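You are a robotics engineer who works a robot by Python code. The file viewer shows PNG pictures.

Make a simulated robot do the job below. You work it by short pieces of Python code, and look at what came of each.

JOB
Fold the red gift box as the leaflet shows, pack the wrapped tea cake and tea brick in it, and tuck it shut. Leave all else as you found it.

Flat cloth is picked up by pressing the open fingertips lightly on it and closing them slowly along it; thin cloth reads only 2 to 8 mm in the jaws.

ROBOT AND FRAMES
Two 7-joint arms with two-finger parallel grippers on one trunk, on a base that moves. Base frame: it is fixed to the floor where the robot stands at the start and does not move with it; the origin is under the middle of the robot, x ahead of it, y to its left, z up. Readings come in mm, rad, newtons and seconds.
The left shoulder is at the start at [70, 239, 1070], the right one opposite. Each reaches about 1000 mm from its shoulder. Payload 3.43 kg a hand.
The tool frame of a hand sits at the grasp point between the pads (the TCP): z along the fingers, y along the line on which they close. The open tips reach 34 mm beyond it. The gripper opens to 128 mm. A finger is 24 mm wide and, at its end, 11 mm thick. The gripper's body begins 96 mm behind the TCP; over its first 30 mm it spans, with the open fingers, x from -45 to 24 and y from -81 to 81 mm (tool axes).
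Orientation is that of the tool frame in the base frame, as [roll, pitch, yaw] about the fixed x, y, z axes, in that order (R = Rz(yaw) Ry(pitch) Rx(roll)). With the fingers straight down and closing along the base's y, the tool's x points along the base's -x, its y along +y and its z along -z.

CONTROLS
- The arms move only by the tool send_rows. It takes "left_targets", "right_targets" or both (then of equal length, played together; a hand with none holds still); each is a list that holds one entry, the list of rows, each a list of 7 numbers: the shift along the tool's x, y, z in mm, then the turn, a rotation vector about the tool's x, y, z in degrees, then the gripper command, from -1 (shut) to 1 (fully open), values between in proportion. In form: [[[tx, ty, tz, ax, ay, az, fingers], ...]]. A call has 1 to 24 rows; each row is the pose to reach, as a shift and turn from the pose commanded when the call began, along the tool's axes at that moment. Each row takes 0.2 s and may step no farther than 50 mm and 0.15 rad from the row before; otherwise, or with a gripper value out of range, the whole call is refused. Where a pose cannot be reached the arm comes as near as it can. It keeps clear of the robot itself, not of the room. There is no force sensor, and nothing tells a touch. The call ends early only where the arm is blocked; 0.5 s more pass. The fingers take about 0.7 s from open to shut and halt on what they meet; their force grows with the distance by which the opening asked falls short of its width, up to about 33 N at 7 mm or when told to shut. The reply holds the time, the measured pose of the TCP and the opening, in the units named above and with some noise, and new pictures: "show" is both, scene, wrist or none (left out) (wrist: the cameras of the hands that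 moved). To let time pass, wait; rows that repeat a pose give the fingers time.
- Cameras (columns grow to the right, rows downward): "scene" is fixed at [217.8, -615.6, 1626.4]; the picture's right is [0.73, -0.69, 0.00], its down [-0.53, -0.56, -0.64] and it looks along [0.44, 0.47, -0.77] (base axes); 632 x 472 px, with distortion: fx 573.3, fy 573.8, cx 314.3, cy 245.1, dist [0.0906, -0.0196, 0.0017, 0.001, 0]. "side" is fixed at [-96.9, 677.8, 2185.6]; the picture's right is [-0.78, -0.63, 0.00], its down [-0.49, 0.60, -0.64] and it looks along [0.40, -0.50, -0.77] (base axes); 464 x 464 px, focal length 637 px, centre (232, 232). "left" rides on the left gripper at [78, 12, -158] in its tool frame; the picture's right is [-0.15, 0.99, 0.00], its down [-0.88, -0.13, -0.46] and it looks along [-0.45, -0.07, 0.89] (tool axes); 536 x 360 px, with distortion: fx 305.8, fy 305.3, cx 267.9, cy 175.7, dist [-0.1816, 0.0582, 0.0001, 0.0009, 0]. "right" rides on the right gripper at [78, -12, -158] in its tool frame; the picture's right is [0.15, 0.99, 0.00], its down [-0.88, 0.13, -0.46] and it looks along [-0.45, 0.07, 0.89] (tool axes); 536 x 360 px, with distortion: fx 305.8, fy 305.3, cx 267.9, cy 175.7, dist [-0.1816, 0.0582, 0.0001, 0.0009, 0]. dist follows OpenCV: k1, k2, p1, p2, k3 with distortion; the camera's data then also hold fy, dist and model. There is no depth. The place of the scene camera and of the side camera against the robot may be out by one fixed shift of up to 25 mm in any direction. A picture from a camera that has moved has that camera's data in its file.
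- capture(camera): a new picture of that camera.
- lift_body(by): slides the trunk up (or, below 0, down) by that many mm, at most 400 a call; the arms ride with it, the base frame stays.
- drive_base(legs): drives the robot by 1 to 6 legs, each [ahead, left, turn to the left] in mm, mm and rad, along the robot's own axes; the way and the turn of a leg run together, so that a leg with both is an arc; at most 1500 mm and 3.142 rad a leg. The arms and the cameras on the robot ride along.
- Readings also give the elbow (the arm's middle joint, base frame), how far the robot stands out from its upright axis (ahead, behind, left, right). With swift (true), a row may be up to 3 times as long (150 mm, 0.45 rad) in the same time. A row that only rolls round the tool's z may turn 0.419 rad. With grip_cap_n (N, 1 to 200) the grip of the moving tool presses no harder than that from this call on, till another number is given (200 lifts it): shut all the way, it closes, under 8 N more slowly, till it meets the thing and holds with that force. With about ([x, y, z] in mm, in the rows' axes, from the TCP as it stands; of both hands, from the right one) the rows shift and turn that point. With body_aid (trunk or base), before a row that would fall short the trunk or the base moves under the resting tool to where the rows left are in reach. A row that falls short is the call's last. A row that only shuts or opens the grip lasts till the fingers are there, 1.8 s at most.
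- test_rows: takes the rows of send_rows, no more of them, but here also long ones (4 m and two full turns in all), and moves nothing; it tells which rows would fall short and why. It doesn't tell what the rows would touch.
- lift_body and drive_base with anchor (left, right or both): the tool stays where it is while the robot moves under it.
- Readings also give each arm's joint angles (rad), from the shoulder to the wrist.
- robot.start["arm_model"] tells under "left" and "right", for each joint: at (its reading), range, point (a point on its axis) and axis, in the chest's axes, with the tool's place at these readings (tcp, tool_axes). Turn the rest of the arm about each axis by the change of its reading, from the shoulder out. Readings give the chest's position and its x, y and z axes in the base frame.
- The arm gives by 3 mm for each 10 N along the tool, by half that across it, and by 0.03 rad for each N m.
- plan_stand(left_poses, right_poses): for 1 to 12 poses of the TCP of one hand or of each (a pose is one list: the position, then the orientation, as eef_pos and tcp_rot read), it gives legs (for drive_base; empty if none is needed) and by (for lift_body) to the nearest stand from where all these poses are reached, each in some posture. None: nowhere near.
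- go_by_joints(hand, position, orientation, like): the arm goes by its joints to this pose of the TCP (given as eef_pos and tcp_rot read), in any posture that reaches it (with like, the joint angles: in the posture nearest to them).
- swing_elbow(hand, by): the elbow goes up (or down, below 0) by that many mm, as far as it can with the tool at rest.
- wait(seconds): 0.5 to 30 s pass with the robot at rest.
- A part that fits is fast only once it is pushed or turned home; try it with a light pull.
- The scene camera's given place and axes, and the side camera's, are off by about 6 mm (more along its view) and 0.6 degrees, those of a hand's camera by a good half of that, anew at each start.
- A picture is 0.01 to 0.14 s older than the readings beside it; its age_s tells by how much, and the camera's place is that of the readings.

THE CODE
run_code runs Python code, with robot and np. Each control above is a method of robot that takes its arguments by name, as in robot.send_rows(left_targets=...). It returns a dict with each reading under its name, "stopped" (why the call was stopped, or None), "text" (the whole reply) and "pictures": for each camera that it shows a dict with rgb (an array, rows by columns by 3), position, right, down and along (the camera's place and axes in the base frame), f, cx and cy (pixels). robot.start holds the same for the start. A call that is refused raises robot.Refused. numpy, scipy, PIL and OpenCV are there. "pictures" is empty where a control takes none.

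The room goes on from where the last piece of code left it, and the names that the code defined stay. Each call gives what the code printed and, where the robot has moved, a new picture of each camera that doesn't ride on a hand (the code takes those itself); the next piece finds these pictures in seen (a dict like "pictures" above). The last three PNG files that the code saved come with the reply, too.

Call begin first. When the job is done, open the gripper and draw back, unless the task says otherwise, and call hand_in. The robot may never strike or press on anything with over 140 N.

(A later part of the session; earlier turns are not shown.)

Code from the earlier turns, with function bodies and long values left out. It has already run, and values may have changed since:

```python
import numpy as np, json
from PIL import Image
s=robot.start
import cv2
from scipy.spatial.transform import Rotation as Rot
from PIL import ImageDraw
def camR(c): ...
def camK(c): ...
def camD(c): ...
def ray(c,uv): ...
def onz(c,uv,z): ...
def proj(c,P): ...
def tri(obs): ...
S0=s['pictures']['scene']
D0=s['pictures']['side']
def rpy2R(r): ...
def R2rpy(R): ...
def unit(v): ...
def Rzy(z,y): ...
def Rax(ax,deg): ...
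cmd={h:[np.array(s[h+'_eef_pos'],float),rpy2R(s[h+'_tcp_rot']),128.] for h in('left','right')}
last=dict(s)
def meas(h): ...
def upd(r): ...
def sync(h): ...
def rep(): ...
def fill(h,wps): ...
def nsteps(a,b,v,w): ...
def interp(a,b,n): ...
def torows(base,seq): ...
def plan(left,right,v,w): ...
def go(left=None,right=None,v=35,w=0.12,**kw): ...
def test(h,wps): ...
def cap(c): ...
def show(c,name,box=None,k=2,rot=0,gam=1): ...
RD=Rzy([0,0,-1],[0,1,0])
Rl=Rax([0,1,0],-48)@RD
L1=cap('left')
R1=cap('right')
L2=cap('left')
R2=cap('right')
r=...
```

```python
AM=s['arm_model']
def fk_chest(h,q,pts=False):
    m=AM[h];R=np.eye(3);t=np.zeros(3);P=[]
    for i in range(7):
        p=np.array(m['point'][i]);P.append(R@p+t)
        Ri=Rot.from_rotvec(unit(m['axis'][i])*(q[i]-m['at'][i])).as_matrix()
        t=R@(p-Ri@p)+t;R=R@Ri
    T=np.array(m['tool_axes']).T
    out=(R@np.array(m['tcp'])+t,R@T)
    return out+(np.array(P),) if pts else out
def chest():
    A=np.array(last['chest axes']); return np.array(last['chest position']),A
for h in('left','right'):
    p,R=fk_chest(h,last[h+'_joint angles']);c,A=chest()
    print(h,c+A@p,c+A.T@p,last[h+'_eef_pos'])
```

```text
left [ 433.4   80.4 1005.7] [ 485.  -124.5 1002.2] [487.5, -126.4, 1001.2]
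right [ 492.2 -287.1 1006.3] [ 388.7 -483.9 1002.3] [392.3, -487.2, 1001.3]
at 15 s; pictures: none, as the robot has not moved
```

```python
from scipy.optimize import least_squares
def fk(h,q):
    c,A=chest();p,R,P=fk_chest(h,q,True);return c+A.T@p,A.T@R,c+P@A
def ik(h,p,R,q0,wq=0.02):
    rg=np.array(AM[h]['range']);q0=np.clip(q0,rg[:,0]+1e-3,rg[:,1]-1e-3)
    def f(q):
        a,b,_=fk(h,q);return np.r_[(a-p)/100,Rot.from_matrix(b@R.T).as_rotvec()*2,wq*(q-q0)]
    r=least_squares(f,q0,bounds=(rg[:,0],rg[:,1]),max_nfev=60);a,b,P=fk(h,r.x)
    return r.x,np.linalg.norm(a-p),np.degrees(Rot.from_matrix(b@R.T).magnitude()),P
np.set_printoptions(precision=2)
RB=Rax([0,0,1],-12)
rng=np.random.default_rng(0)
for h,p in(('right',[520,-400,950]),('left',[560,-120,950])):
    rg=np.array(AM[h]['range'])
    for i in range(14):
        q,e,er,P=ik(h,np.array(p),RB@RD,rng.uniform(rg[:,0],rg[:,1]),0.003)
        if e<2 and er<1: print(h,q,'elbow',P[3].round())
```

```text
right [ 1.63  0.55 -1.33  1.78 -1.47  1.82 -1.9 ] elbow [ 326. -663. 1099.]
right [ 1.98  0.55 -1.84  1.78 -1.24  1.46 -1.98] elbow [ 301. -656. 1213.]
right [ 1.46  0.5  -1.09  1.78  1.56 -2.01  1.25] elbow [ 338. -647. 1044.]
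right [ 1.46  0.5  -1.09  1.78  1.56 -2.01  1.25] elbow [ 338. -647. 1044.]
left [ 1.46  0.52 -1.09  1.85  1.59 -2.01  1.31] elbow [ 511.  182. 1043.]
left [ 1.46  0.52 -1.09  1.85  1.59 -2.01  1.31] elbow [ 511.  182. 1043.]
left [ 1.51  0.54 -1.16  1.85 -1.52  1.95 -1.84] elbow [ 509.  190. 1060.]
left [-1.15  2.57  1.31  1.85  1.9  -1.45  1.21] elbow [ 478.  208. 1215.]
at 15 s; pictures: none, as the robot has not moved
```

```python
r=upd(robot.lift_body(by=110)); sync('left');sync('right')
p=np.array([420,-480,1100.])
try:
    r=upd(robot.go_by_joints(hand='right',position=list(p),orientation=list(R2rpy(RB@RD)),like=[1.8,0.58,-1.45,2.0,1.8,-1.73,1.4])); print(r['text'])
    cmd['right'][:2]=[p,RB@RD]
except robot.Refused as e: print(e)
rep()
```

```text
t: 24.9
left_eef_pos: [487.6, -127.3, 1112.5]
left_tcp_rot: [-3.139, -0.002, 2.928]
left_opening: 128.0
left_joint angles: [1.834, 0.586, -1.419, 2.016, 1.897, -1.735, 1.471]
left_elbow: [489.2, 205.5, 1283.6]
right_eef_pos: [422.1, -480.2, 1100.1]
right_tcp_rot: [3.14, -0.002, 2.933]
right_opening: 127.8
right_joint angles: [1.78, 0.838, -1.384, 2.053, 1.859, -1.801, 1.26]
right_elbow: [227.2, -747.9, 1253.0]
trunk travel left (down, up): [-662.0, 278.0]
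robot x, y, heading: [-22.5, -142.8, -0.208]
stands out: [555.0, 299.0, 521.0, 612.0]
chest position: [-20.9, -143.8, 1181.5]
chest axes: [[0.978, -0.2087, -0.0041], [0.2087, 0.978, 0.0004], [0.0039, -0.0012, 1.0]]
left p [ 487.6 -127.3 1112.5] err [-0.6  0.4  1.6] rot err deg [0. 0. 0.] open 128.0 q [1.834, 0.586, -1.419, 2.016, 1.897, -1.735, 1.471] elb [489.2, 205.5, 1283.6]
right p [ 422.1 -480.2 1100.1] err [ 2.1 -0.2  0.1] rot err deg [0.11 0.09 0.05] open 127.8 q [1.78, 0.838, -1.384, 2.053, 1.859, -1.801, 1.26] elb [227.2, -747.9, 1253.0]
at 25 s; pictures: scene, side
```

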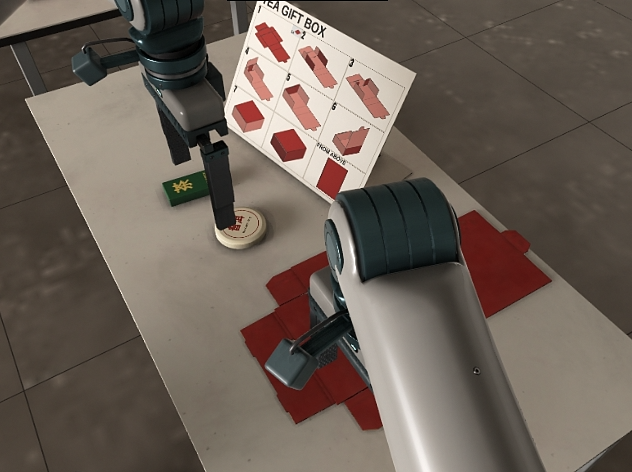

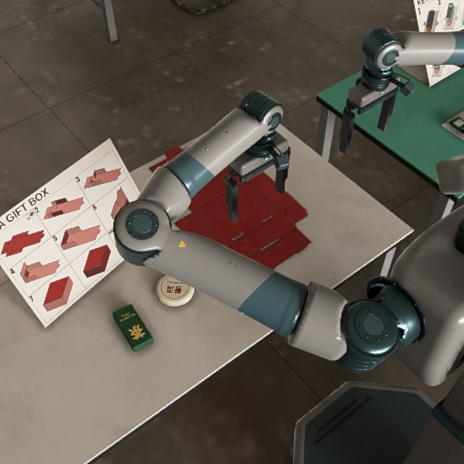

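```python
O=np.array([-22.,-143,0])
def W(u,v,z): return O+RB@np.array([u,v,z],float)
def toW(p): return (np.array(p)-O)@RB
def RW(yaw=0,pitch=0,roll=0):
    # fingers down; yaw about z; then pitch>0 tips the fingers toward +u, roll>0 tips them toward +v
    return RB@Rax([1,0,0],roll)@Rax([0,1,0],-pitch)@Rax([0,0,1],yaw)@RD
views=[]
def snap(h):
    robot.wait(seconds=0.5); c=cap(h); c['hand']=h; r=upd(robot.wait(seconds=0.5)); c['tp'],c['tR'],_=meas(h); return c
go(left=[(W(480,300,1000),RW())])
for p,R in[(W(560,0,960),RW()),(W(690,-30,1000),RW(0,-15)),(W(680,-100,960),RW(80)),(W(640,-200,900),RW(80,0,20))]:
    go(right=[(p,R)]); views.append(snap('right'))
go(right=[(W(480,-300,1000),RW())])
for p,R in[(W(560,0,960),RW()),(W(690,30,1000),RW(0,-15)),(W(660,100,960),RW(-80)),(W(620,200,900),RW(-70,0,-20))]:
    go(left=[(p,R)]); views.append(snap('left'))
go(left=[(W(480,300,1000),RW())])
def mosaic(cs,name,k=1.5,n=2,rot=True,gam=0.8):
    ims=[(c['rgb'] if isinstance(c,dict) else c) for c in cs]
    ims=[a[::-1,::-1] if rot else a for a in ims]
    while len(ims)%n: ims.append(np.zeros_like(ims[0]))
    show(np.ascontiguousarray(np.vstack([np.hstack(ims[i:i+n]) for i in range(0,len(ims),n)])),name,k=k,gam=gam)
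mosaic(views[:4],'a.png');mosaic(views[4:],'b.png');rep()
```

```text
left p [ 510.6   50.6 1000. ] err [ 0.72 -0.05  0.  ] rot err deg [-0.02  0.06  0.11] open 128.0 q [1.599, 1.045, -1.44, 2.19, 1.67, -1.686, 1.155] elb [405.6, 372.9, 1195.8]
right p [ 386.  -537.4  999.8] err [ 0.86 -1.16 -0.2 ] rot err deg [ 0.1  -0.25  0.11] open 127.8 q [1.539, 1.033, -1.363, 2.189, 1.66, -1.723, 1.157] elb [165.6, -787.5, 1184.6]
at 60 s; pictures: scene, side, a.png, b.png
```

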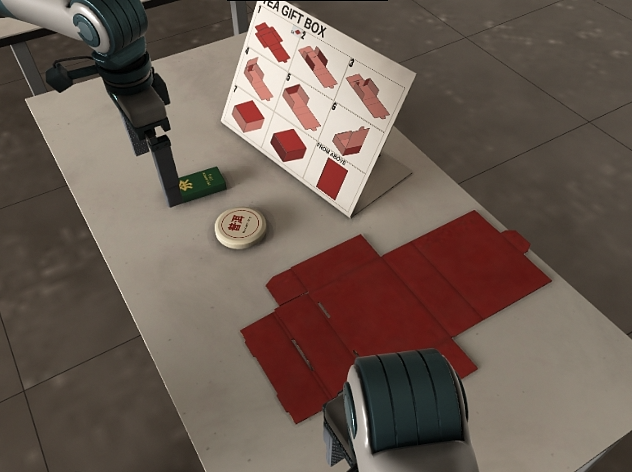

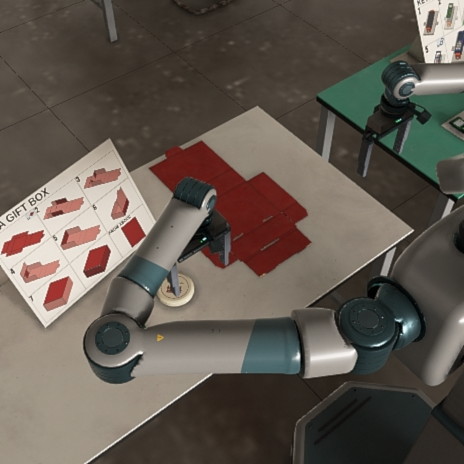

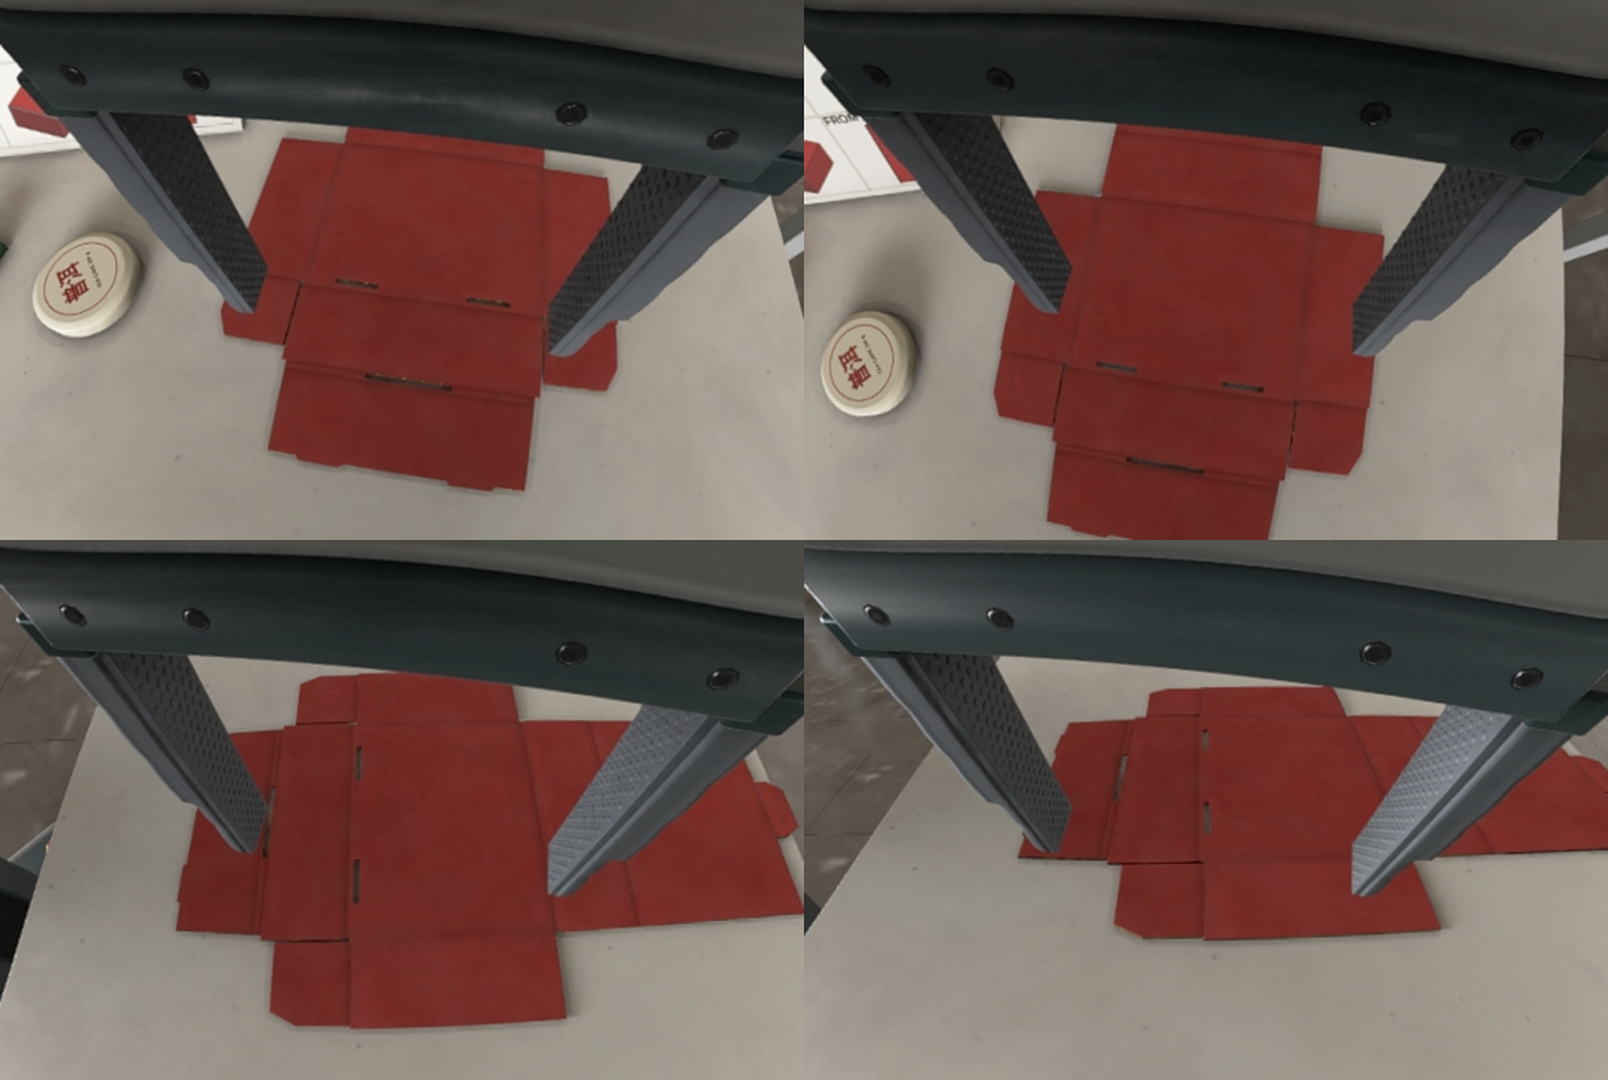

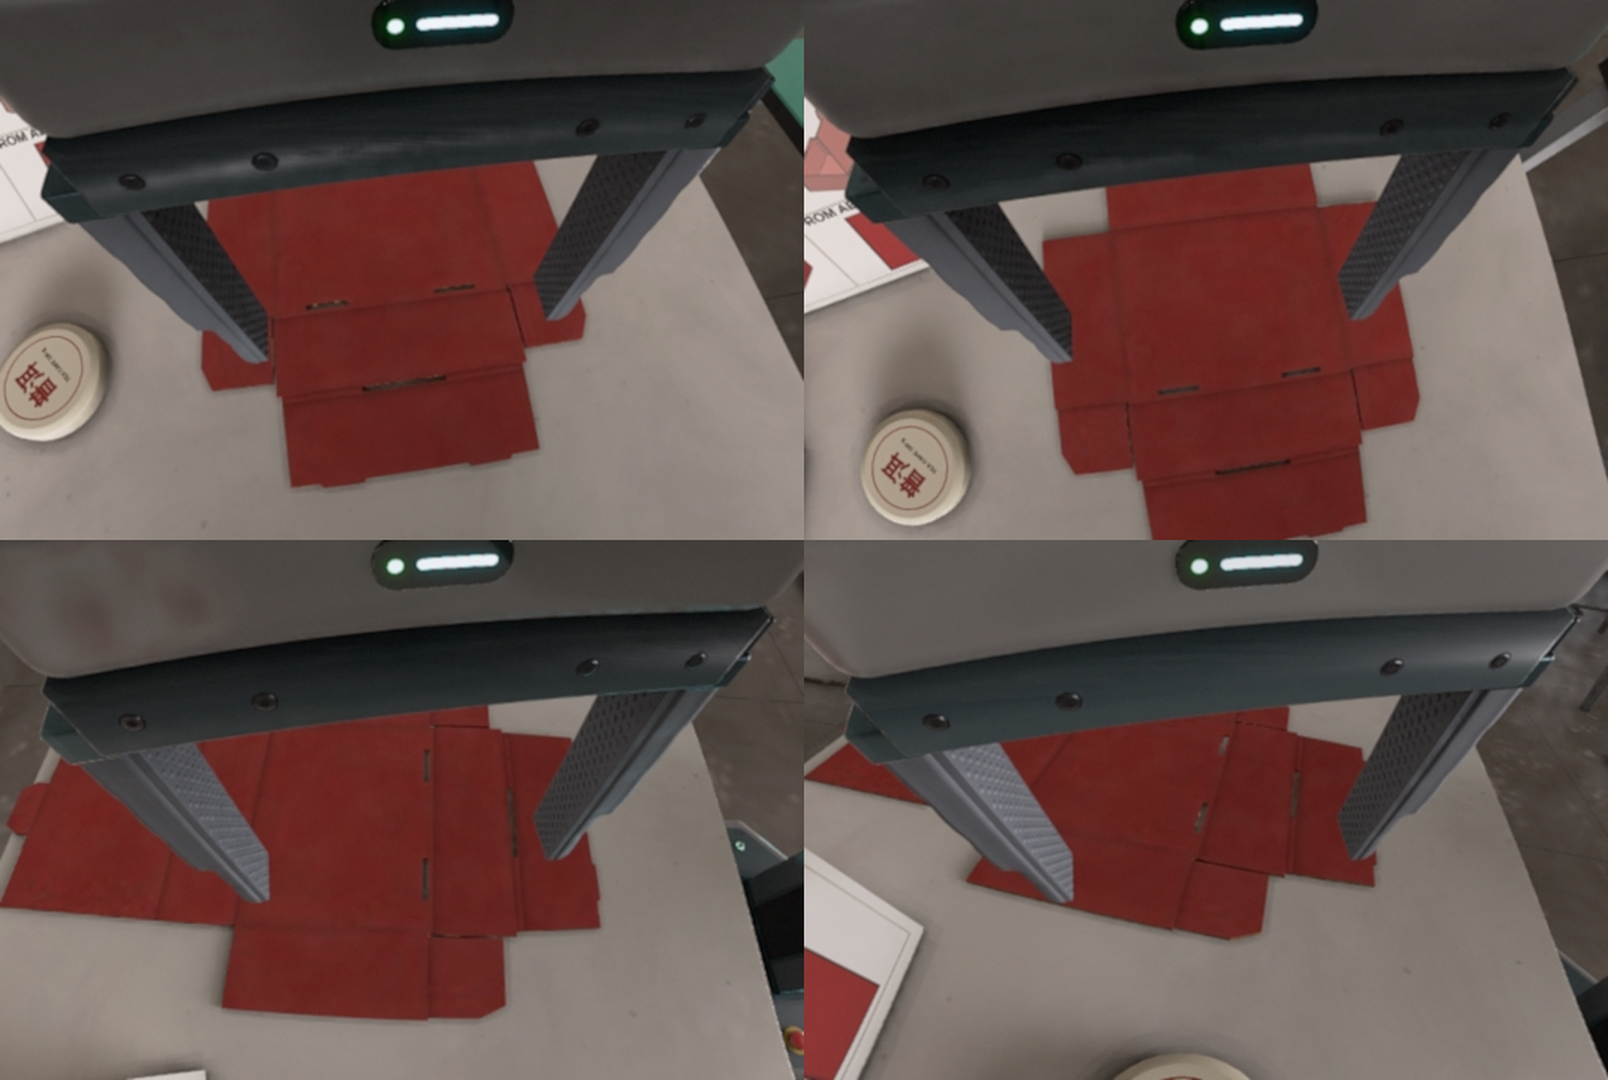

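```python
clicks=[dict(A=(268,449),B=(525,490),C=(282,139),D=(607,178),E=(345,143),F=(544,168),I1=(221,314),I2=(224,335),J1=(618,368),J2=(608,390),K=(283,358),M=(540,397)),
dict(A=(1047,521),C=(1037,191),D=(1383,236),E=(1101,196),F=(1316,224),I1=(994,396),I2=(998,416),J1=(1362,455),J2=(1348,474),K=(1052,440),M=(1284,480)),
dict(B=(176,930),D=(566,1018),J1=(294,1025),J2=(271,1011),M=(262,939),F=(555,932),E=(524,722),I1=(317,677),I2=(300,683)),
dict(B=(1018,857),D=(1441,929),J1=(1142,938),J2=(1115,925),M=(1107,862),C=(1333,687),E=(1351,716),I1=(1167,689),I2=(1150,693),A=(1070,724)),
dict(A=(291,487),B=(539,449),I1=(201,370),I2=(212,390),J1=(585,322),J2=(582,338),K=(277,397),M=(525,361)),
dict(C=(1043,241),E=(1109,233),F=(1318,207),I1=(1062,456),I2=(1074,474),J1=(1419,400),J2=(1412,420),B=(1366,521),K=(1137,482),M=(1361,444)),
dict(C=(222,1007),E=(235,926),I1=(488,1017),I2=(506,1005),A=(600,928),K=(517,936),B=(570,740)),
dict(C=(967,880),I1=(1231,938),I2=(1261,932),A=(1375,885),B=(1361,748),K=(1283,876))]
def m2p(X,Y,k=1.5): 
    X=X%(536*k);Y=Y%(360*k);return (535-((X+.5)/k-.5),359-((Y+.5)/k-.5))
names=sorted({k for d in clicks for k in d})
CAL={'left':np.zeros(6),'right':np.zeros(6)}
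def corr(c,x=None):
    if 'hand' not in c: return c
    x=CAL[c['hand']] if x is None else x
    R=camR(c); Rn=Rot.from_rotvec(np.radians(x[3:])).as_matrix()@R
    d=dict(c); d.pop('hand'); d['position']=c['position']+R.T@x[:3]; d['right'],d['down'],d['along']=Rn; return d
P0=np.array([tri([(views[i],m2p(*d[n])) for i,d in enumerate(clicks) if n in d])[0] for n in names])
def res(x):
    P=x[12:].reshape(-1,3);r=[]
    for i,d in enumerate(clicks):
        c=corr(views[i],x[:6] if views[i]['hand']=='left' else x[6:12])
        r.append((proj(c,[P[names.index(n)] for n in d])-np.array([m2p(*d[n]) for n in d])).ravel())
    return np.r_[np.concatenate(r)/0.7,x[:3]/3,x[3:6]/.35,x[6:9]/3,x[9:12]/.35]
x0=np.r_[np.zeros(12),P0.ravel()];print(np.std(res(x0)))
o=least_squares(res,x0);print(np.std(o.fun),o.x[:12])
for n,p,p0 in zip(names,o.x[12:].reshape(-1,3),P0): print(n,toW(p),toW(p0))
```

```text
2.5115095973054355
1.0268957755551287 [ 2.06 -1.26 -4.49  0.25 -0.12  0.04 -1.   -2.23  9.73 -0.11 -0.65 -0.15]
A [500.18  93.6  760.24] [500.43  92.65 762.7 ]
B [499.25 -96.43 760.71] [498.84 -97.22 761.05]
C [798.36 164.46 760.07] [797.84 161.65 764.4 ]
D [ 795.69 -169.91  759.22] [ 798.65 -174.4   767.55]
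E [801.07  99.55 756.71] [801.49  96.61 764.66]
F [ 797.82 -105.67  757.75] [ 798.87 -108.31  766.06]
I1 [599.47 163.01 760.8 ] [600.21 160.97 765.36]
I2 [582.17 154.25 760.82] [582.93 152.49 765.26]
J1 [ 598.5  -167.1   759.48] [ 599.13 -169.93  762.56]
J2 [ 581.11 -157.46  760.6 ] [ 581.82 -160.07  763.88]
K [570.7  100.26 759.92] [570.39  98.43 759.92]
M [ 569.62 -103.31  760.86] [ 570.43 -105.5   764.8 ]
at 60 s; pictures: none, as the robot has not moved
```

```python
def touch(h,p0,R,zmin,step=1.5,thr=1.2):
    # lowers in small steps; prints the z error
    p=np.array(p0,float);out=[]
    go(**{h:[(p,R)]},v=15); upd(robot.wait(seconds=0.5)); e0=meas(h)[0][2]-p[2]
    while p[2]>zmin:
        p=p-[0,0,step]; go(**{h:[(p,R)]}); e=meas(h)[0][2]-p[2]; out.append((round(p[2],1),round(meas(h)[0][2],1)))
        if e-e0>thr: break
    print(h,'e0',round(e0,2),out); return p
go(left=[(W(520,200,900),RW(),0),(W(520,200,840),RW(),0)],right=[(W(520,-200,900),RW(),0),(W(520,-200,840),RW(),0)])
touch('right',W(520,-200,815),RW(),785,thr=1.8)
touch('left',W(520,200,815),RW(),785,thr=1.8)
rep()
mosaic([cap('left'),cap('right')],'a.png')
```

```text
right e0 -0.3 [(np.float64(813.5), np.float64(812.0)), (np.float64(812.0), np.float64(811.6)), (np.float64(810.5), np.float64(810.6)), (np.float64(809.0), np.float64(808.4)), (np.float64(807.5), np.float64(807.6)), (np.float64(806.0), np.float64(804.8)), (np.float64(804.5), np.float64(805.4)), (np.float64(803.0), np.float64(803.3)), (np.float64(801.5), np.float64(801.3)), (np.float64(800.0), np.float64(800.6)), (np.float64(798.5), np.float64(798.6)), (np.float64(797.0), np.float64(796.2)), (np.float64(795.5), np.float64(793.9)), (np.float64(794.0), np.float64(793.5)), (np.float64(792.5), np.float64(793.5)), (np.float64(791.0), np.float64(793.5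))]
left e0 0.3 [(np.float64(813.5), np.float64(813.9)), (np.float64(812.0), np.float64(812.5)), (np.float64(810.5), np.float64(811.3)), (np.float64(809.0), np.float64(809.3)), (np.float64(807.5), np.float64(806.6)), (np.float64(806.0), np.float64(806.8)), (np.float64(804.5), np.float64(805.4)), (np.float64(803.0), np.float64(802.1)), (np.float64(801.5), np.float64(801.8)), (np.float64(800.0), np.float64(799.0)), (np.float64(798.5), np.float64(798.3)), (np.float64(797.0), np.float64(797.8)), (np.float64(795.5), np.float64(796.4)), (np.float64(794.0), np.float64(795.9)), (np.float64(792.5), np.float64(795.7))]
left p [527.4 -56.2 795.7] err [-0.82 -0.72  3.2 ] rot err deg [-0.39 -0.03  0.22] open 0.0 q [1.302, 0.759, -1.621, 2.007, 1.288, -1.436, 1.278] elb [465.2, 275.0, 1081.2]
right p [ 445.8 -446.2  793.5] err [0.75 0.54 2.5 ] rot err deg [-0.01  0.06  0.11] open 0.1 q [1.248, 0.75, -1.548, 2.002, 1.271, -1.491, 1.26] elb [247.3, -720.7, 1067.4]
at 84 s; pictures: scene, side, a.png
```

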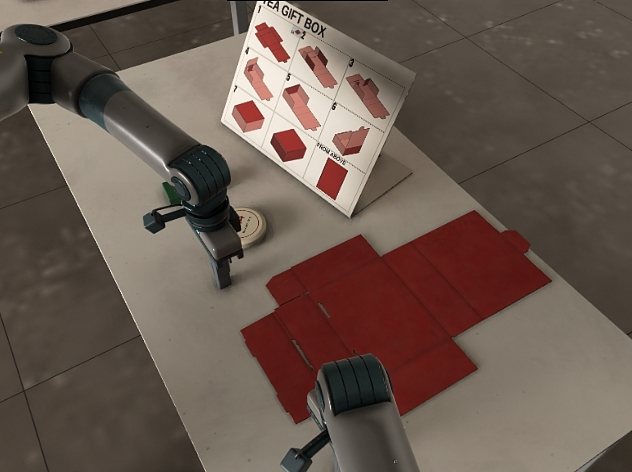

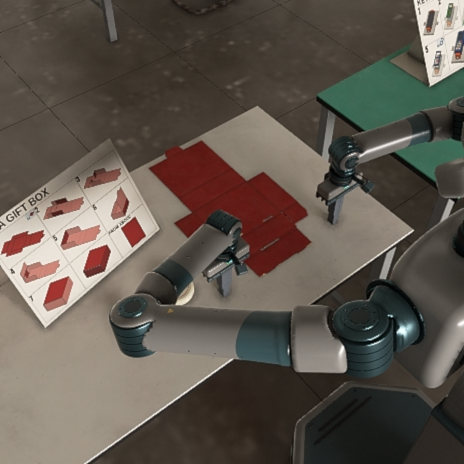

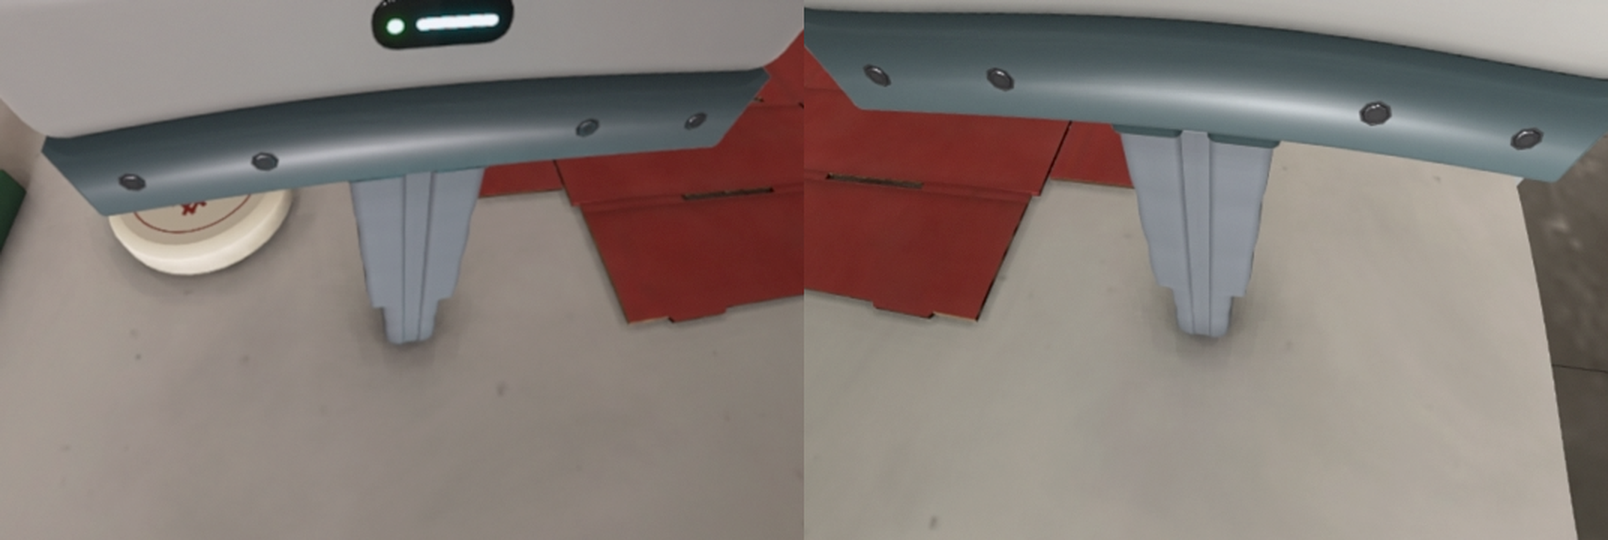

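```python
ZT=760.5
go(left=[(W(520,200,900),RW(),128)],right=[(W(520,-200,900),RW(),128)])
def topview(c,z,u0,u1,v0,v1,k=3,grid=20,gam=0.7):
    c=corr(c)
    us=np.arange(u1,u0,-1/k);vs=np.arange(v1,v0,-1/k)
    U,V=np.meshgrid(us,vs,indexing='ij');P=O+np.stack([U,V,np.full_like(U,z)],-1).reshape(-1,3)@RB.T
    Q=(P-c['position'])@camR(c).T;x=Q[:,0]/Q[:,2];y=Q[:,1]/Q[:,2];k1,k2,p1,p2,_=camD(c);r2=x*x+y*y;f=1+k1*r2+k2*r2*r2
    X=(x*f+2*p1*x*y+p2*(r2+2*x*x))*c['f']+c['cx'];Y=(y*f+p1*(r2+2*y*y)+2*p2*x*y)*c.get('fy',c['f'])+c['cy']
    a=cv2.remap(c['rgb'],X.reshape(U.shape).astype('f4'),Y.reshape(U.shape).astype('f4'),cv2.INTER_CUBIC)
    a=(255*(a/255.)**gam).astype(np.uint8);im=Image.fromarray(a);d=ImageDraw.Draw(im)
    if grid:
        for u in range(int(np.ceil(u0/grid)*grid),int(u1),grid):
            d.text((0,(u1-u)*k-5),str(u),fill=(255,255,0))
            for v in range(int(np.ceil(v0/grid)*grid),int(v1),grid):
                x,y=(v1-v)*k,(u1-u)*k;d.line([x-2,y,x+2,y],fill=(0,255,255));d.line([x,y-2,x,y+2],fill=(0,255,255))
        for v in range(int(np.ceil(v0/grid)*grid),int(v1),grid): d.text(((v1-v)*k-8,0),str(v),fill=(255,255,0))
    return im
topview(views[1],763,480,880,-200,200).save('a.png')
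topview(views[5],763,480,880,-200,200).save('b.png')
topview(S0,782,450,1100,-220,220,k=2).save('c.png')
```

```text
at 85 s; pictures: scene, side, a.png, b.png, c.png
```

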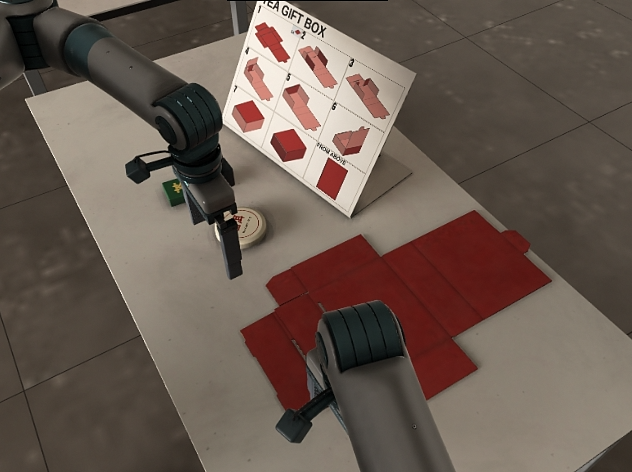

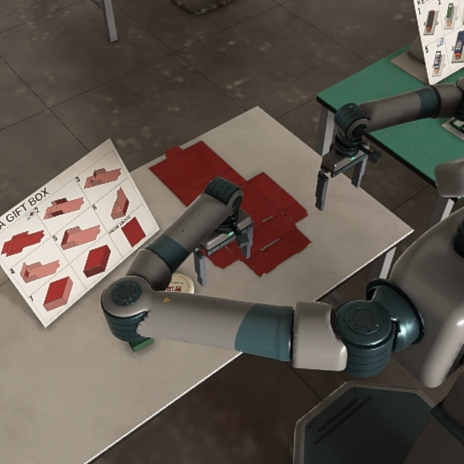

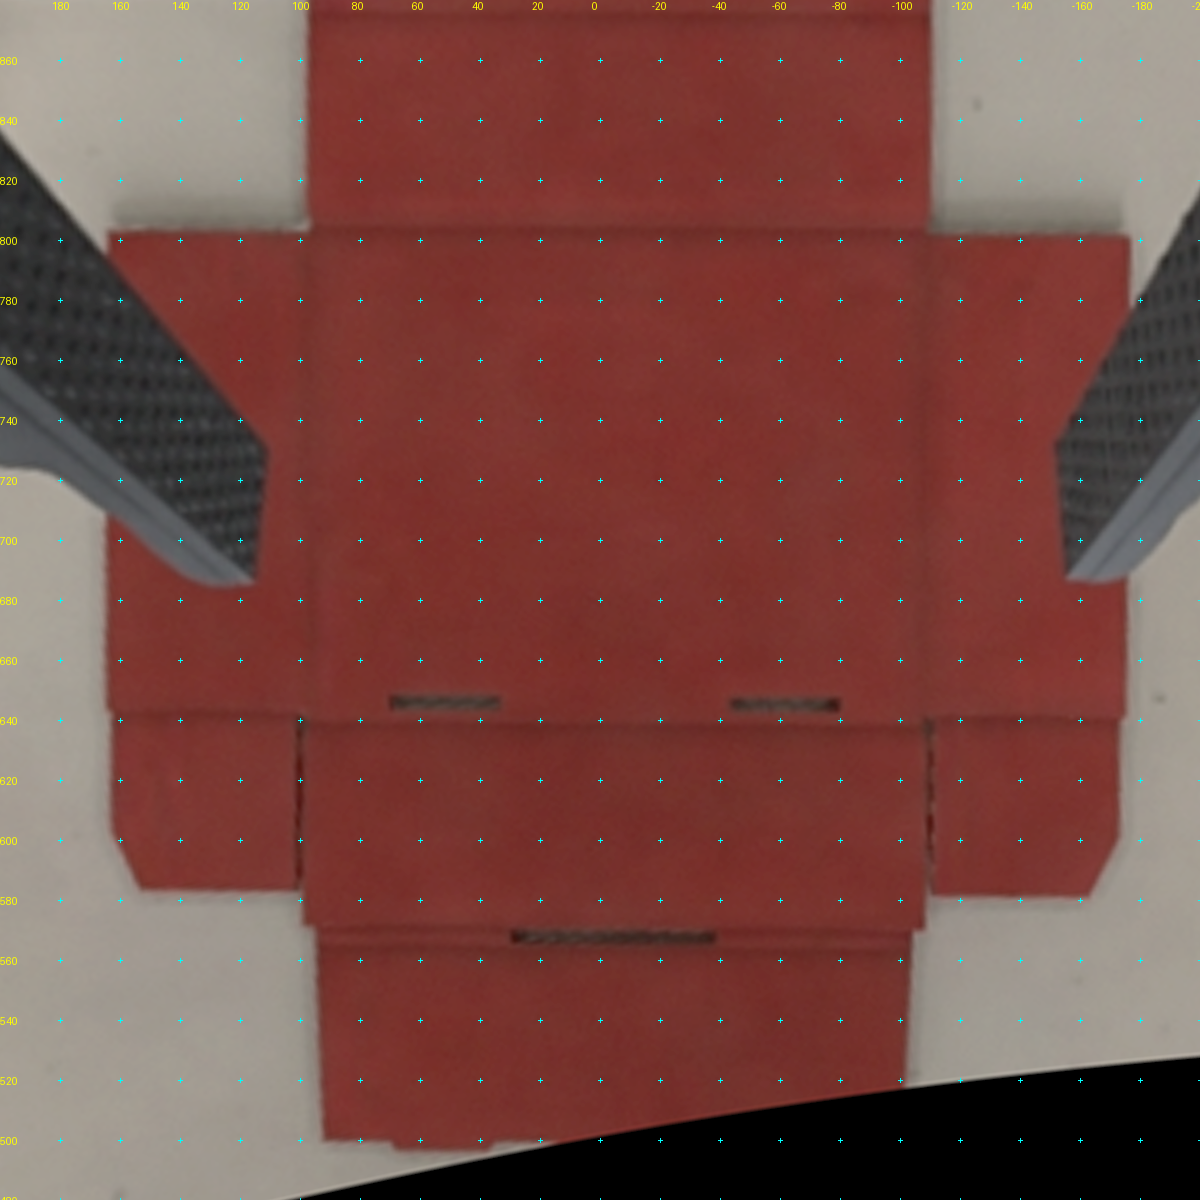

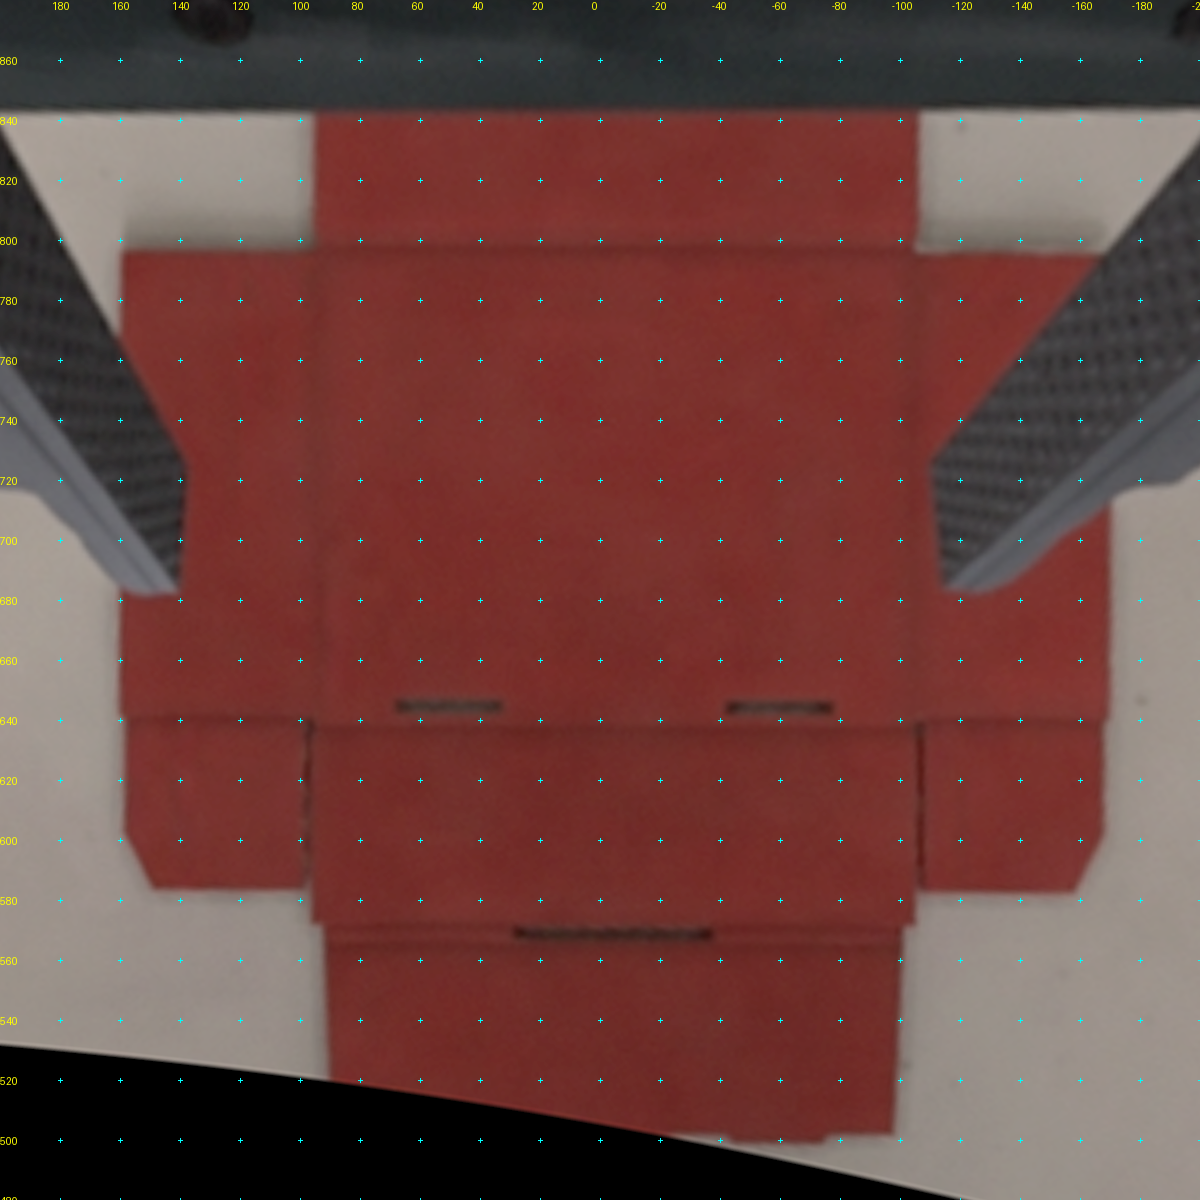

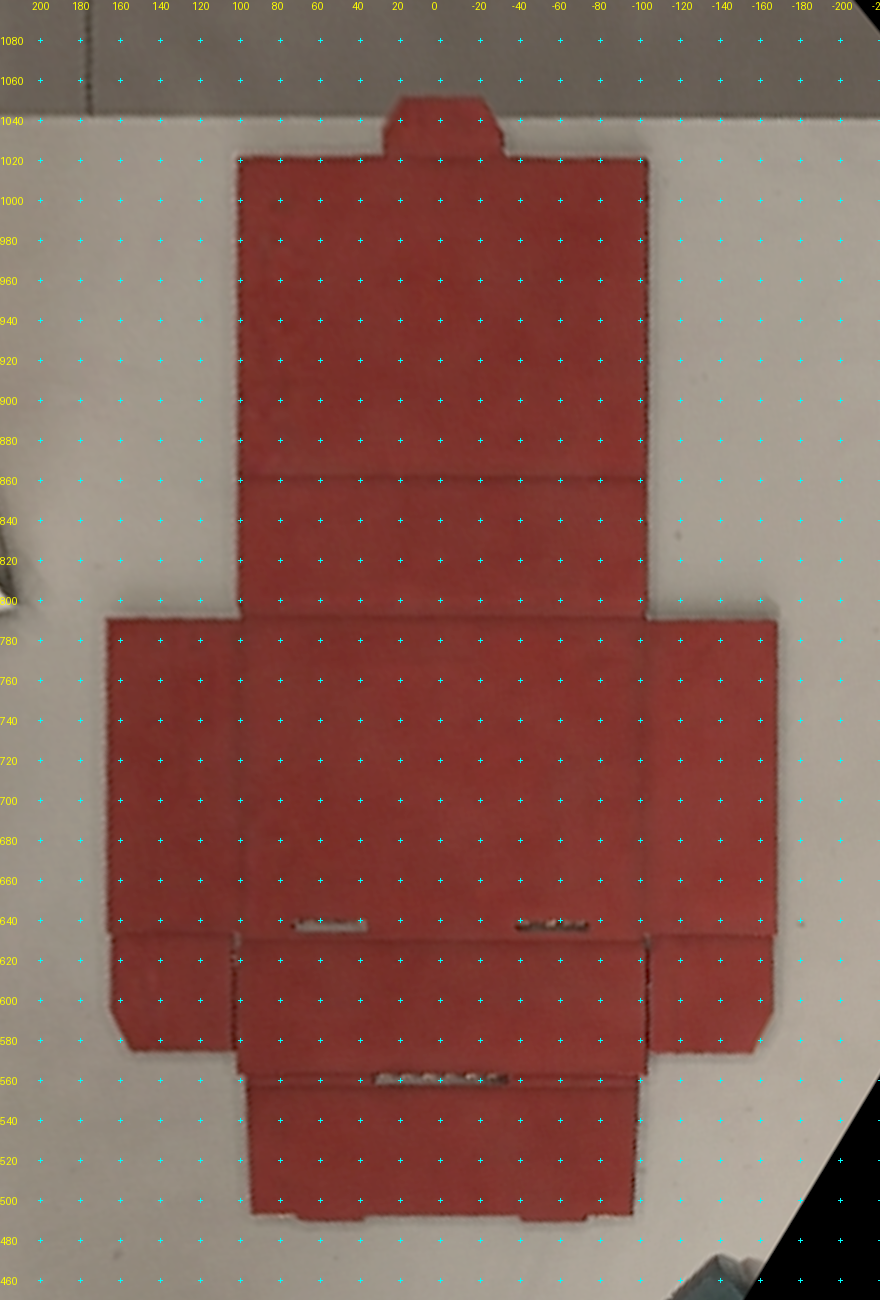

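```python
S0['hand']='scene';D0['hand']='side';CAL['scene']=np.zeros(6);CAL['side']=np.zeros(6)
CAL['left']=o.x[:6].copy();CAL['right']=o.x[6:12].copy()
CAL['scene'][:3]=camR(S0)@(RB@np.array([6,-2,-20]));CAL['side'][:3]=camR(D0)@(RB@np.array([6,-2,-20]))
dn=['u0','v0','yaw','Wd','Ws','Ls','We','Le','Wi','Li','Ll','Wf']
d0=np.array([637,-3,0,101.5,167,160,165,-55,96,-137.5,392,101.5])
def segs(d):
    u0,v0,yaw,Wd,Ws,Ls,We,Le,Wi,Li,Ll,Wf=d;S=[]
    for sg in(1,-1):
        for p,q,n in[((Ls+8,Wd),(Ll-4,Wd),(0,1)),((Ll,Wd-4),(Ll,38),(1,0)),((Ls,Wd+8),(Ls,Ws-4),(1,0)),((8,Ws),(Ls-4,Ws),(0,1)),((-3,We),(-32,We),(0,1)),((Le,Wd+8),(Le,We-14),(-1,0)),((-80,Wi+1),(Li+4,Wi-1),(0,1)),((Li,Wi-5),(Li,76),(-1,0)),((Li,32),(Li,0),(-1,0))]:
            k=max(3,int(np.hypot(*(np.array([p])-q)[0])//6)) if False else 10
            for t in np.linspace(0,1,k): S.append([p[0]+(q[0]-p[0])*t,sg*(p[1]+(q[1]-p[1])*t),n[0],sg*n[1]])
    S=np.array(S);Rz=RB@Rax([0,0,1],yaw) if yaw else RB
    P=W(u0,v0,0)+np.c_[S[:,:2],np.zeros(len(S))]@Rz.T;N=np.c_[S[:,2:],np.zeros(len(S))]@Rz.T
    return P,N
from scipy.ndimage import map_coordinates
def edgepts(c,d,x):
    cc=corr(c,x);P,N=segs(d);P=P.copy()
    P[:,2]=np.where(((cc['position']-P)*N).sum(1)>0,ZT,ZT+2)
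    return cc,P,N
def detect(c,d,x,rng_=5):
    cc,P,N=edgepts(c,d,x);uv=proj(cc,P);T=np.cross(N,[0,0,1]);t=proj(cc,P+T)-uv;n=np.c_[t[:,1],-t[:,0]];n/=np.linalg.norm(n,axis=1)[:,None]
    n*=np.sign(((proj(cc,P+N)-uv)*n).sum(1))[:,None]
    a=c['rgb'].astype(float);Hh,Ww=a.shape[:2];ss=np.arange(-rng_,rng_+.01,.25);out=[]
    Q=(P-cc['position'])@camR(cc).T
    for i in range(len(P)):
        if not(8<uv[i,0]<Ww-8 and 8<uv[i,1]<Hh-8) or np.hypot(Q[i,0],Q[i,1])/Q[i,2]>1.2: continue
        xy=uv[i]+ss[:,None]*n[i];r,g=[map_coordinates(a[:,:,k],[xy[:,1],xy[:,0]],order=1) for k in(0,1)]
        if r[:4].mean()<2*g[:4].mean() or g[-4:].mean()<85 or r[-4:].mean()<g[-4:].mean()+2: continue
        mid=(g[:4].mean()+g[-4:].mean())/2;j=np.where((g[:-1]<mid)&(g[1:]>=mid))[0]
        if len(j)!=1: continue
        j=j[0];sx=ss[j]+.25*(mid-g[j])/(g[j+1]-g[j]);out.append((i,*(uv[i]+sx*n[i]),*n[i]))
    return np.array(out)
allv=views+[S0,D0];keys=['left','right','scene','side']
x=np.r_[d0,np.concatenate([CAL[k] for k in keys])]
for it in range(3):
    det=[detect(c,x[:12],x[12+6*keys.index(c['hand']):][:6],6 if it==0 else 4) for c in allv]
    def res2(x):
        r=[]
        for c,D in zip(allv,det):
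            cc,P,N=edgepts(c,x[:12],x[12+6*keys.index(c['hand']):][:6]);r.append(((proj(cc,P[D[:,0].astype(int)])-D[:,1:3])*D[:,3:]).sum(1))
        pr=x[12:]/np.r_[[4,4,4,.4,.4,.4]*2,[20,20,20,.7,.7,.7]*2]
        return np.r_[np.concatenate(r),pr*1.0,(x[11]-101.5)]
    o2=least_squares(res2,x,loss='soft_l1',f_scale=0.7);x=o2.x
    print([len(D) for D in det],np.std(o2.fun))
print(dict(zip(dn,x[:12].round(2))));print(x[12:].reshape(4,6))
for i,k in enumerate(keys): CAL[k]=x[12+6*i:18+6*i].copy()
j=0
for D in det: print(np.sqrt(np.mean(o2.fun[j:j+len(D)]**2)).round(2),end=' ');j+=len(D)
```

```text
[122, 96, 123, 118, 97, 95, 87, 85, 179, 166] 0.4069005899442117
[118, 98, 127, 128, 89, 89, 84, 87, 180, 168] 0.4738959784731354
[118, 97, 125, 128, 88, 87, 85, 88, 180, 167] 0.4804235683649485
{'u0': np.float64(656.07), 'v0': np.float64(-2.31), 'yaw': np.float64(-0.32), 'Wd': np.float64(103.59), 'Ws': np.float64(168.85), 'Ls': np.float64(143.17), 'We': np.float64(167.53), 'Le': np.float64(-75.15), 'Wi': np.float64(97.86), 'Li': np.float64(-157.42), 'Ll': np.float64(375.65), 'Wf': np.float64(101.5)}
[[ 2.6   1.17 -7.47 -0.04 -0.02 -0.03]
 [-0.24 -1.44  5.54 -0.1  -0.37  0.01]
 [ 4.94  6.75  9.96  0.16 -0.12 -0.16]
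 [ 2.3   0.15 16.36  0.38  0.11  0.27]]
0.68 0.59 0.6 0.37 0.48 0.32 0.7 0.38 0.35 0.25
at 85 s; pictures: none, as the robot has not moved
```

```python
def draw(c,polys,k=3,box=None,gam=0.7,rot=None,col=(0,255,255)):
    cc=corr(c);a=(255*(c['rgb']/255.)**gam).astype(np.uint8);im=Image.fromarray(a);im=im.resize((im.width*k,im.height*k),Image.LANCZOS);d=ImageDraw.Draw(im)
    for P in polys:
        P=np.array(P,float)
        if len(P)>1: P=np.concatenate([np.linspace(P[i],P[i+1],8) for i in range(len(P)-1)])
        Q=(P-cc['position'])@camR(cc).T;ok=(Q[:,2]>20)&(np.hypot(Q[:,0],Q[:,1])<1.5*Q[:,2])
        if not ok.any(): continue
        uv=(proj(cc,P[ok])+.5)*k-.5
        if len(uv)==1: d.ellipse([*(uv[0]-2),*(uv[0]+2)],outline=col)
        else: d.line([tuple(q) for q in uv],fill=col,width=1)
    if rot is None: rot=c.get('hand') in('left','right')
    if rot: im=im.rotate(180)
    if box: im=im.crop([b*k for b in box])
    return im
def tipbox(p,R,op):
    return [[p+R@np.array(q) for q in[(12,sg*op/2,0),(12,sg*op/2,34),(12,sg*(op/2+11),34),(-12,sg*(op/2+11),34),(-12,sg*op/2,34),(12,sg*op/2,34)]] for sg in(1,-1)]
def stack(ims,name,hor=False):
    w=sum(i.width for i in ims) if hor else max(i.width for i in ims);h=max(i.height for i in ims) if hor else sum(i.height for i in ims)
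    o=Image.new('RGB',(w,h));t=0
    for i in ims: o.paste(i,(t,0) if hor else(0,t));t+=i.width if hor else i.height
    o.save(name)
stack([draw(c,tipbox(c['tp'],c['tR'],128),k=5,box=(120,140,430,260)) for c in(views[3],views[7])],'a.png')
```

```text
at 85 s; pictures: a.png
```

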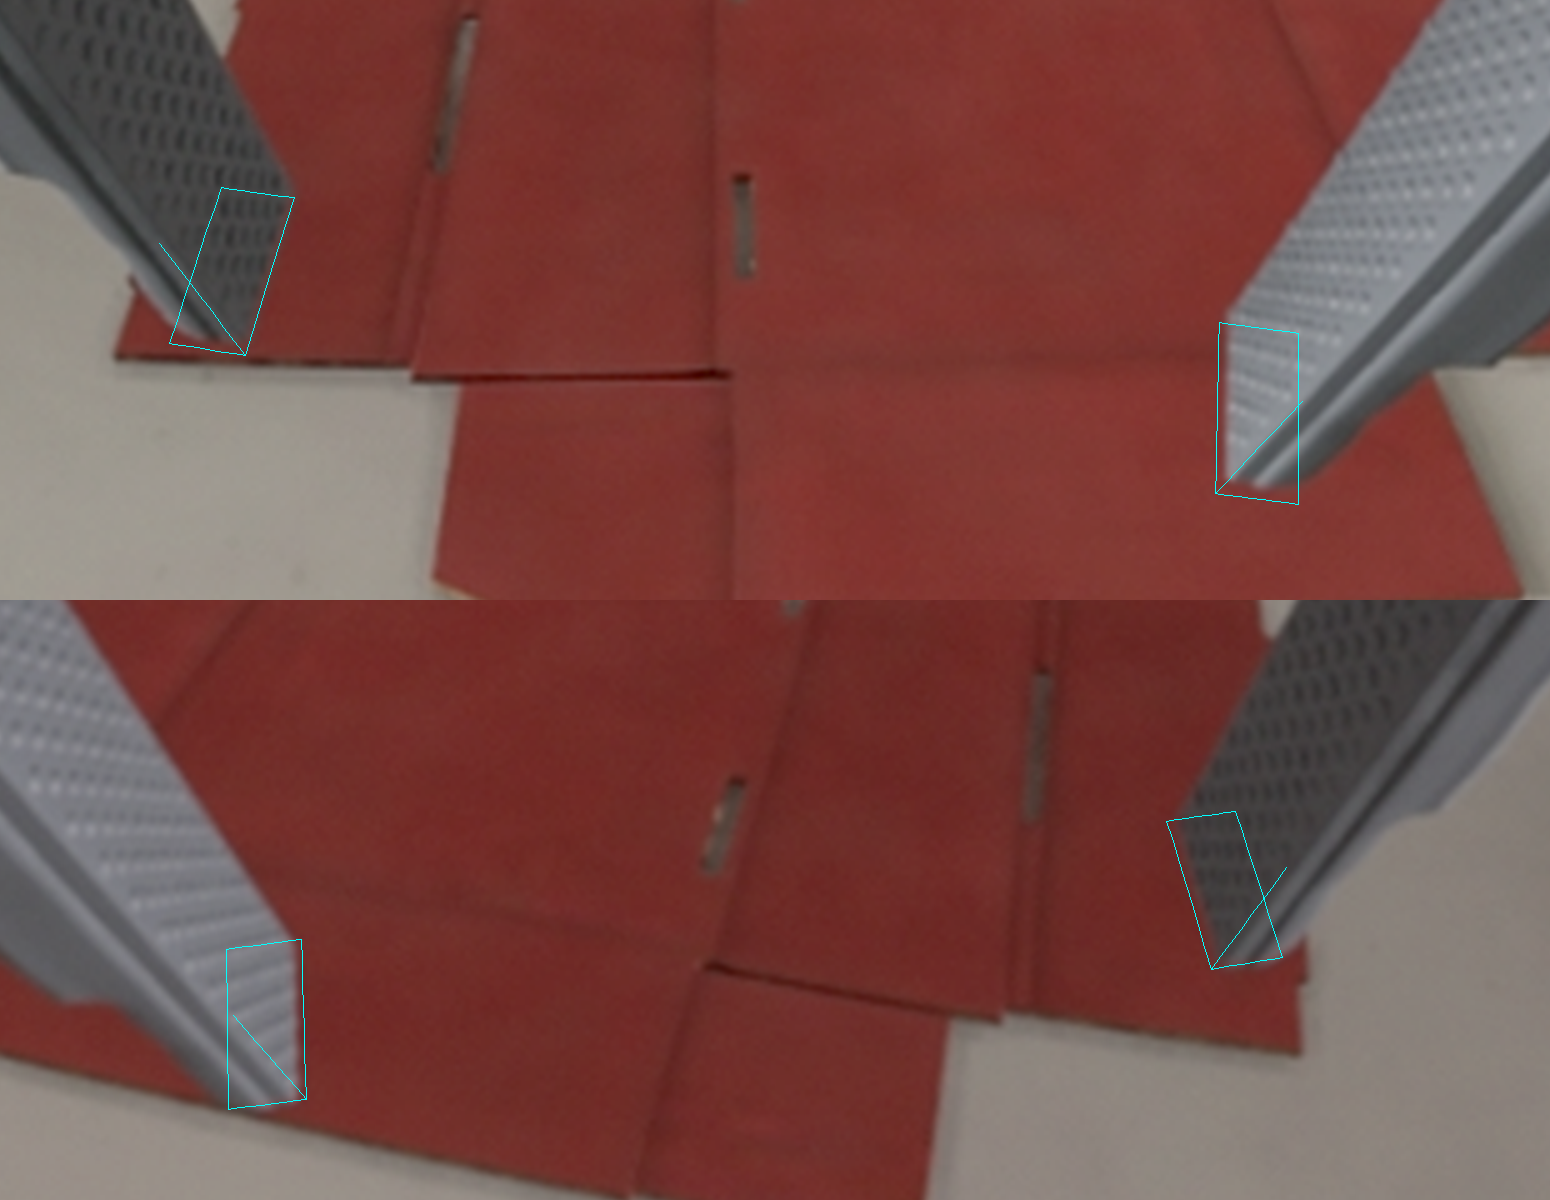

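```python
ZO={'left':1.3,'right':-1.0}
def TP(h,uvz,R,tp=(0,0,34),g=None):
    return (W(*uvz)+[0,0,ZO[h]]-R@np.array(tp,float),R,g)
def tipW(h,tp=(0,0,34)):
    p,R,o=meas(h);return toW(p+R@np.array(tp,float)-[0,0,ZO[h]])
def hcap(h):
    c=cap(h);c['hand']=h
    if h in cmd: c['tp'],c['tR'],c['op']=meas(h)
    return c
def both(name='a.png',k=1.5):
    global CL,CR
    CL=hcap('left');CR=hcap('right');mosaic([CL,CR],name,k=k)
RLh=RW(-90,0,-25);RRw=RW(0,0,4)
go(left=[TP('left',(620,120,880),RW(-60,0,-15),(12,0,34),80),TP('left',(720,20,830),RLh,(12,0,34),80),TP('left',(720,20,775),RLh,(12,0,34),80)],
   right=[TP('right',(620,-200,860),RW(),(0,-30,34),60),TP('right',(720,-180,830),RRw,(0,-30,34),60),TP('right',(720,-178,772),RRw,(0,-30,34),60)])
go(left=[TP('left',(720,20,756.5),RLh,(12,0,34),80)],right=[TP('right',(720,-178,759.5),RRw,(0,-30,34),60)],v=5)
rep();print(tipW('left',(12,0,34)),tipW('right',(0,-30,34)));both()
```

```text
left p [ 688.4 -271.5  799.8] err [ 1.25 -1.78  6.11] rot err deg [ 0.03  0.03 -0.03] open 80.3 q [1.255, 0.326, -1.414, 1.155, 1.592, -1.185, -0.829] elb [505.2, 96.5, 1049.7]
right p [ 651.5 -439.7  795.4] err [0.51 0.15 0.89] rot err deg [-0.45 -0.14  0.22] open 59.7 q [1.309, 0.414, -1.47, 1.215, 1.388, -1.431, 0.789] elb [347.9, -617.1, 1070.1]
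[721.57  18.53 762.61] [ 720.72 -178.    760.59]
at 91 s; pictures: scene, side, a.png
```

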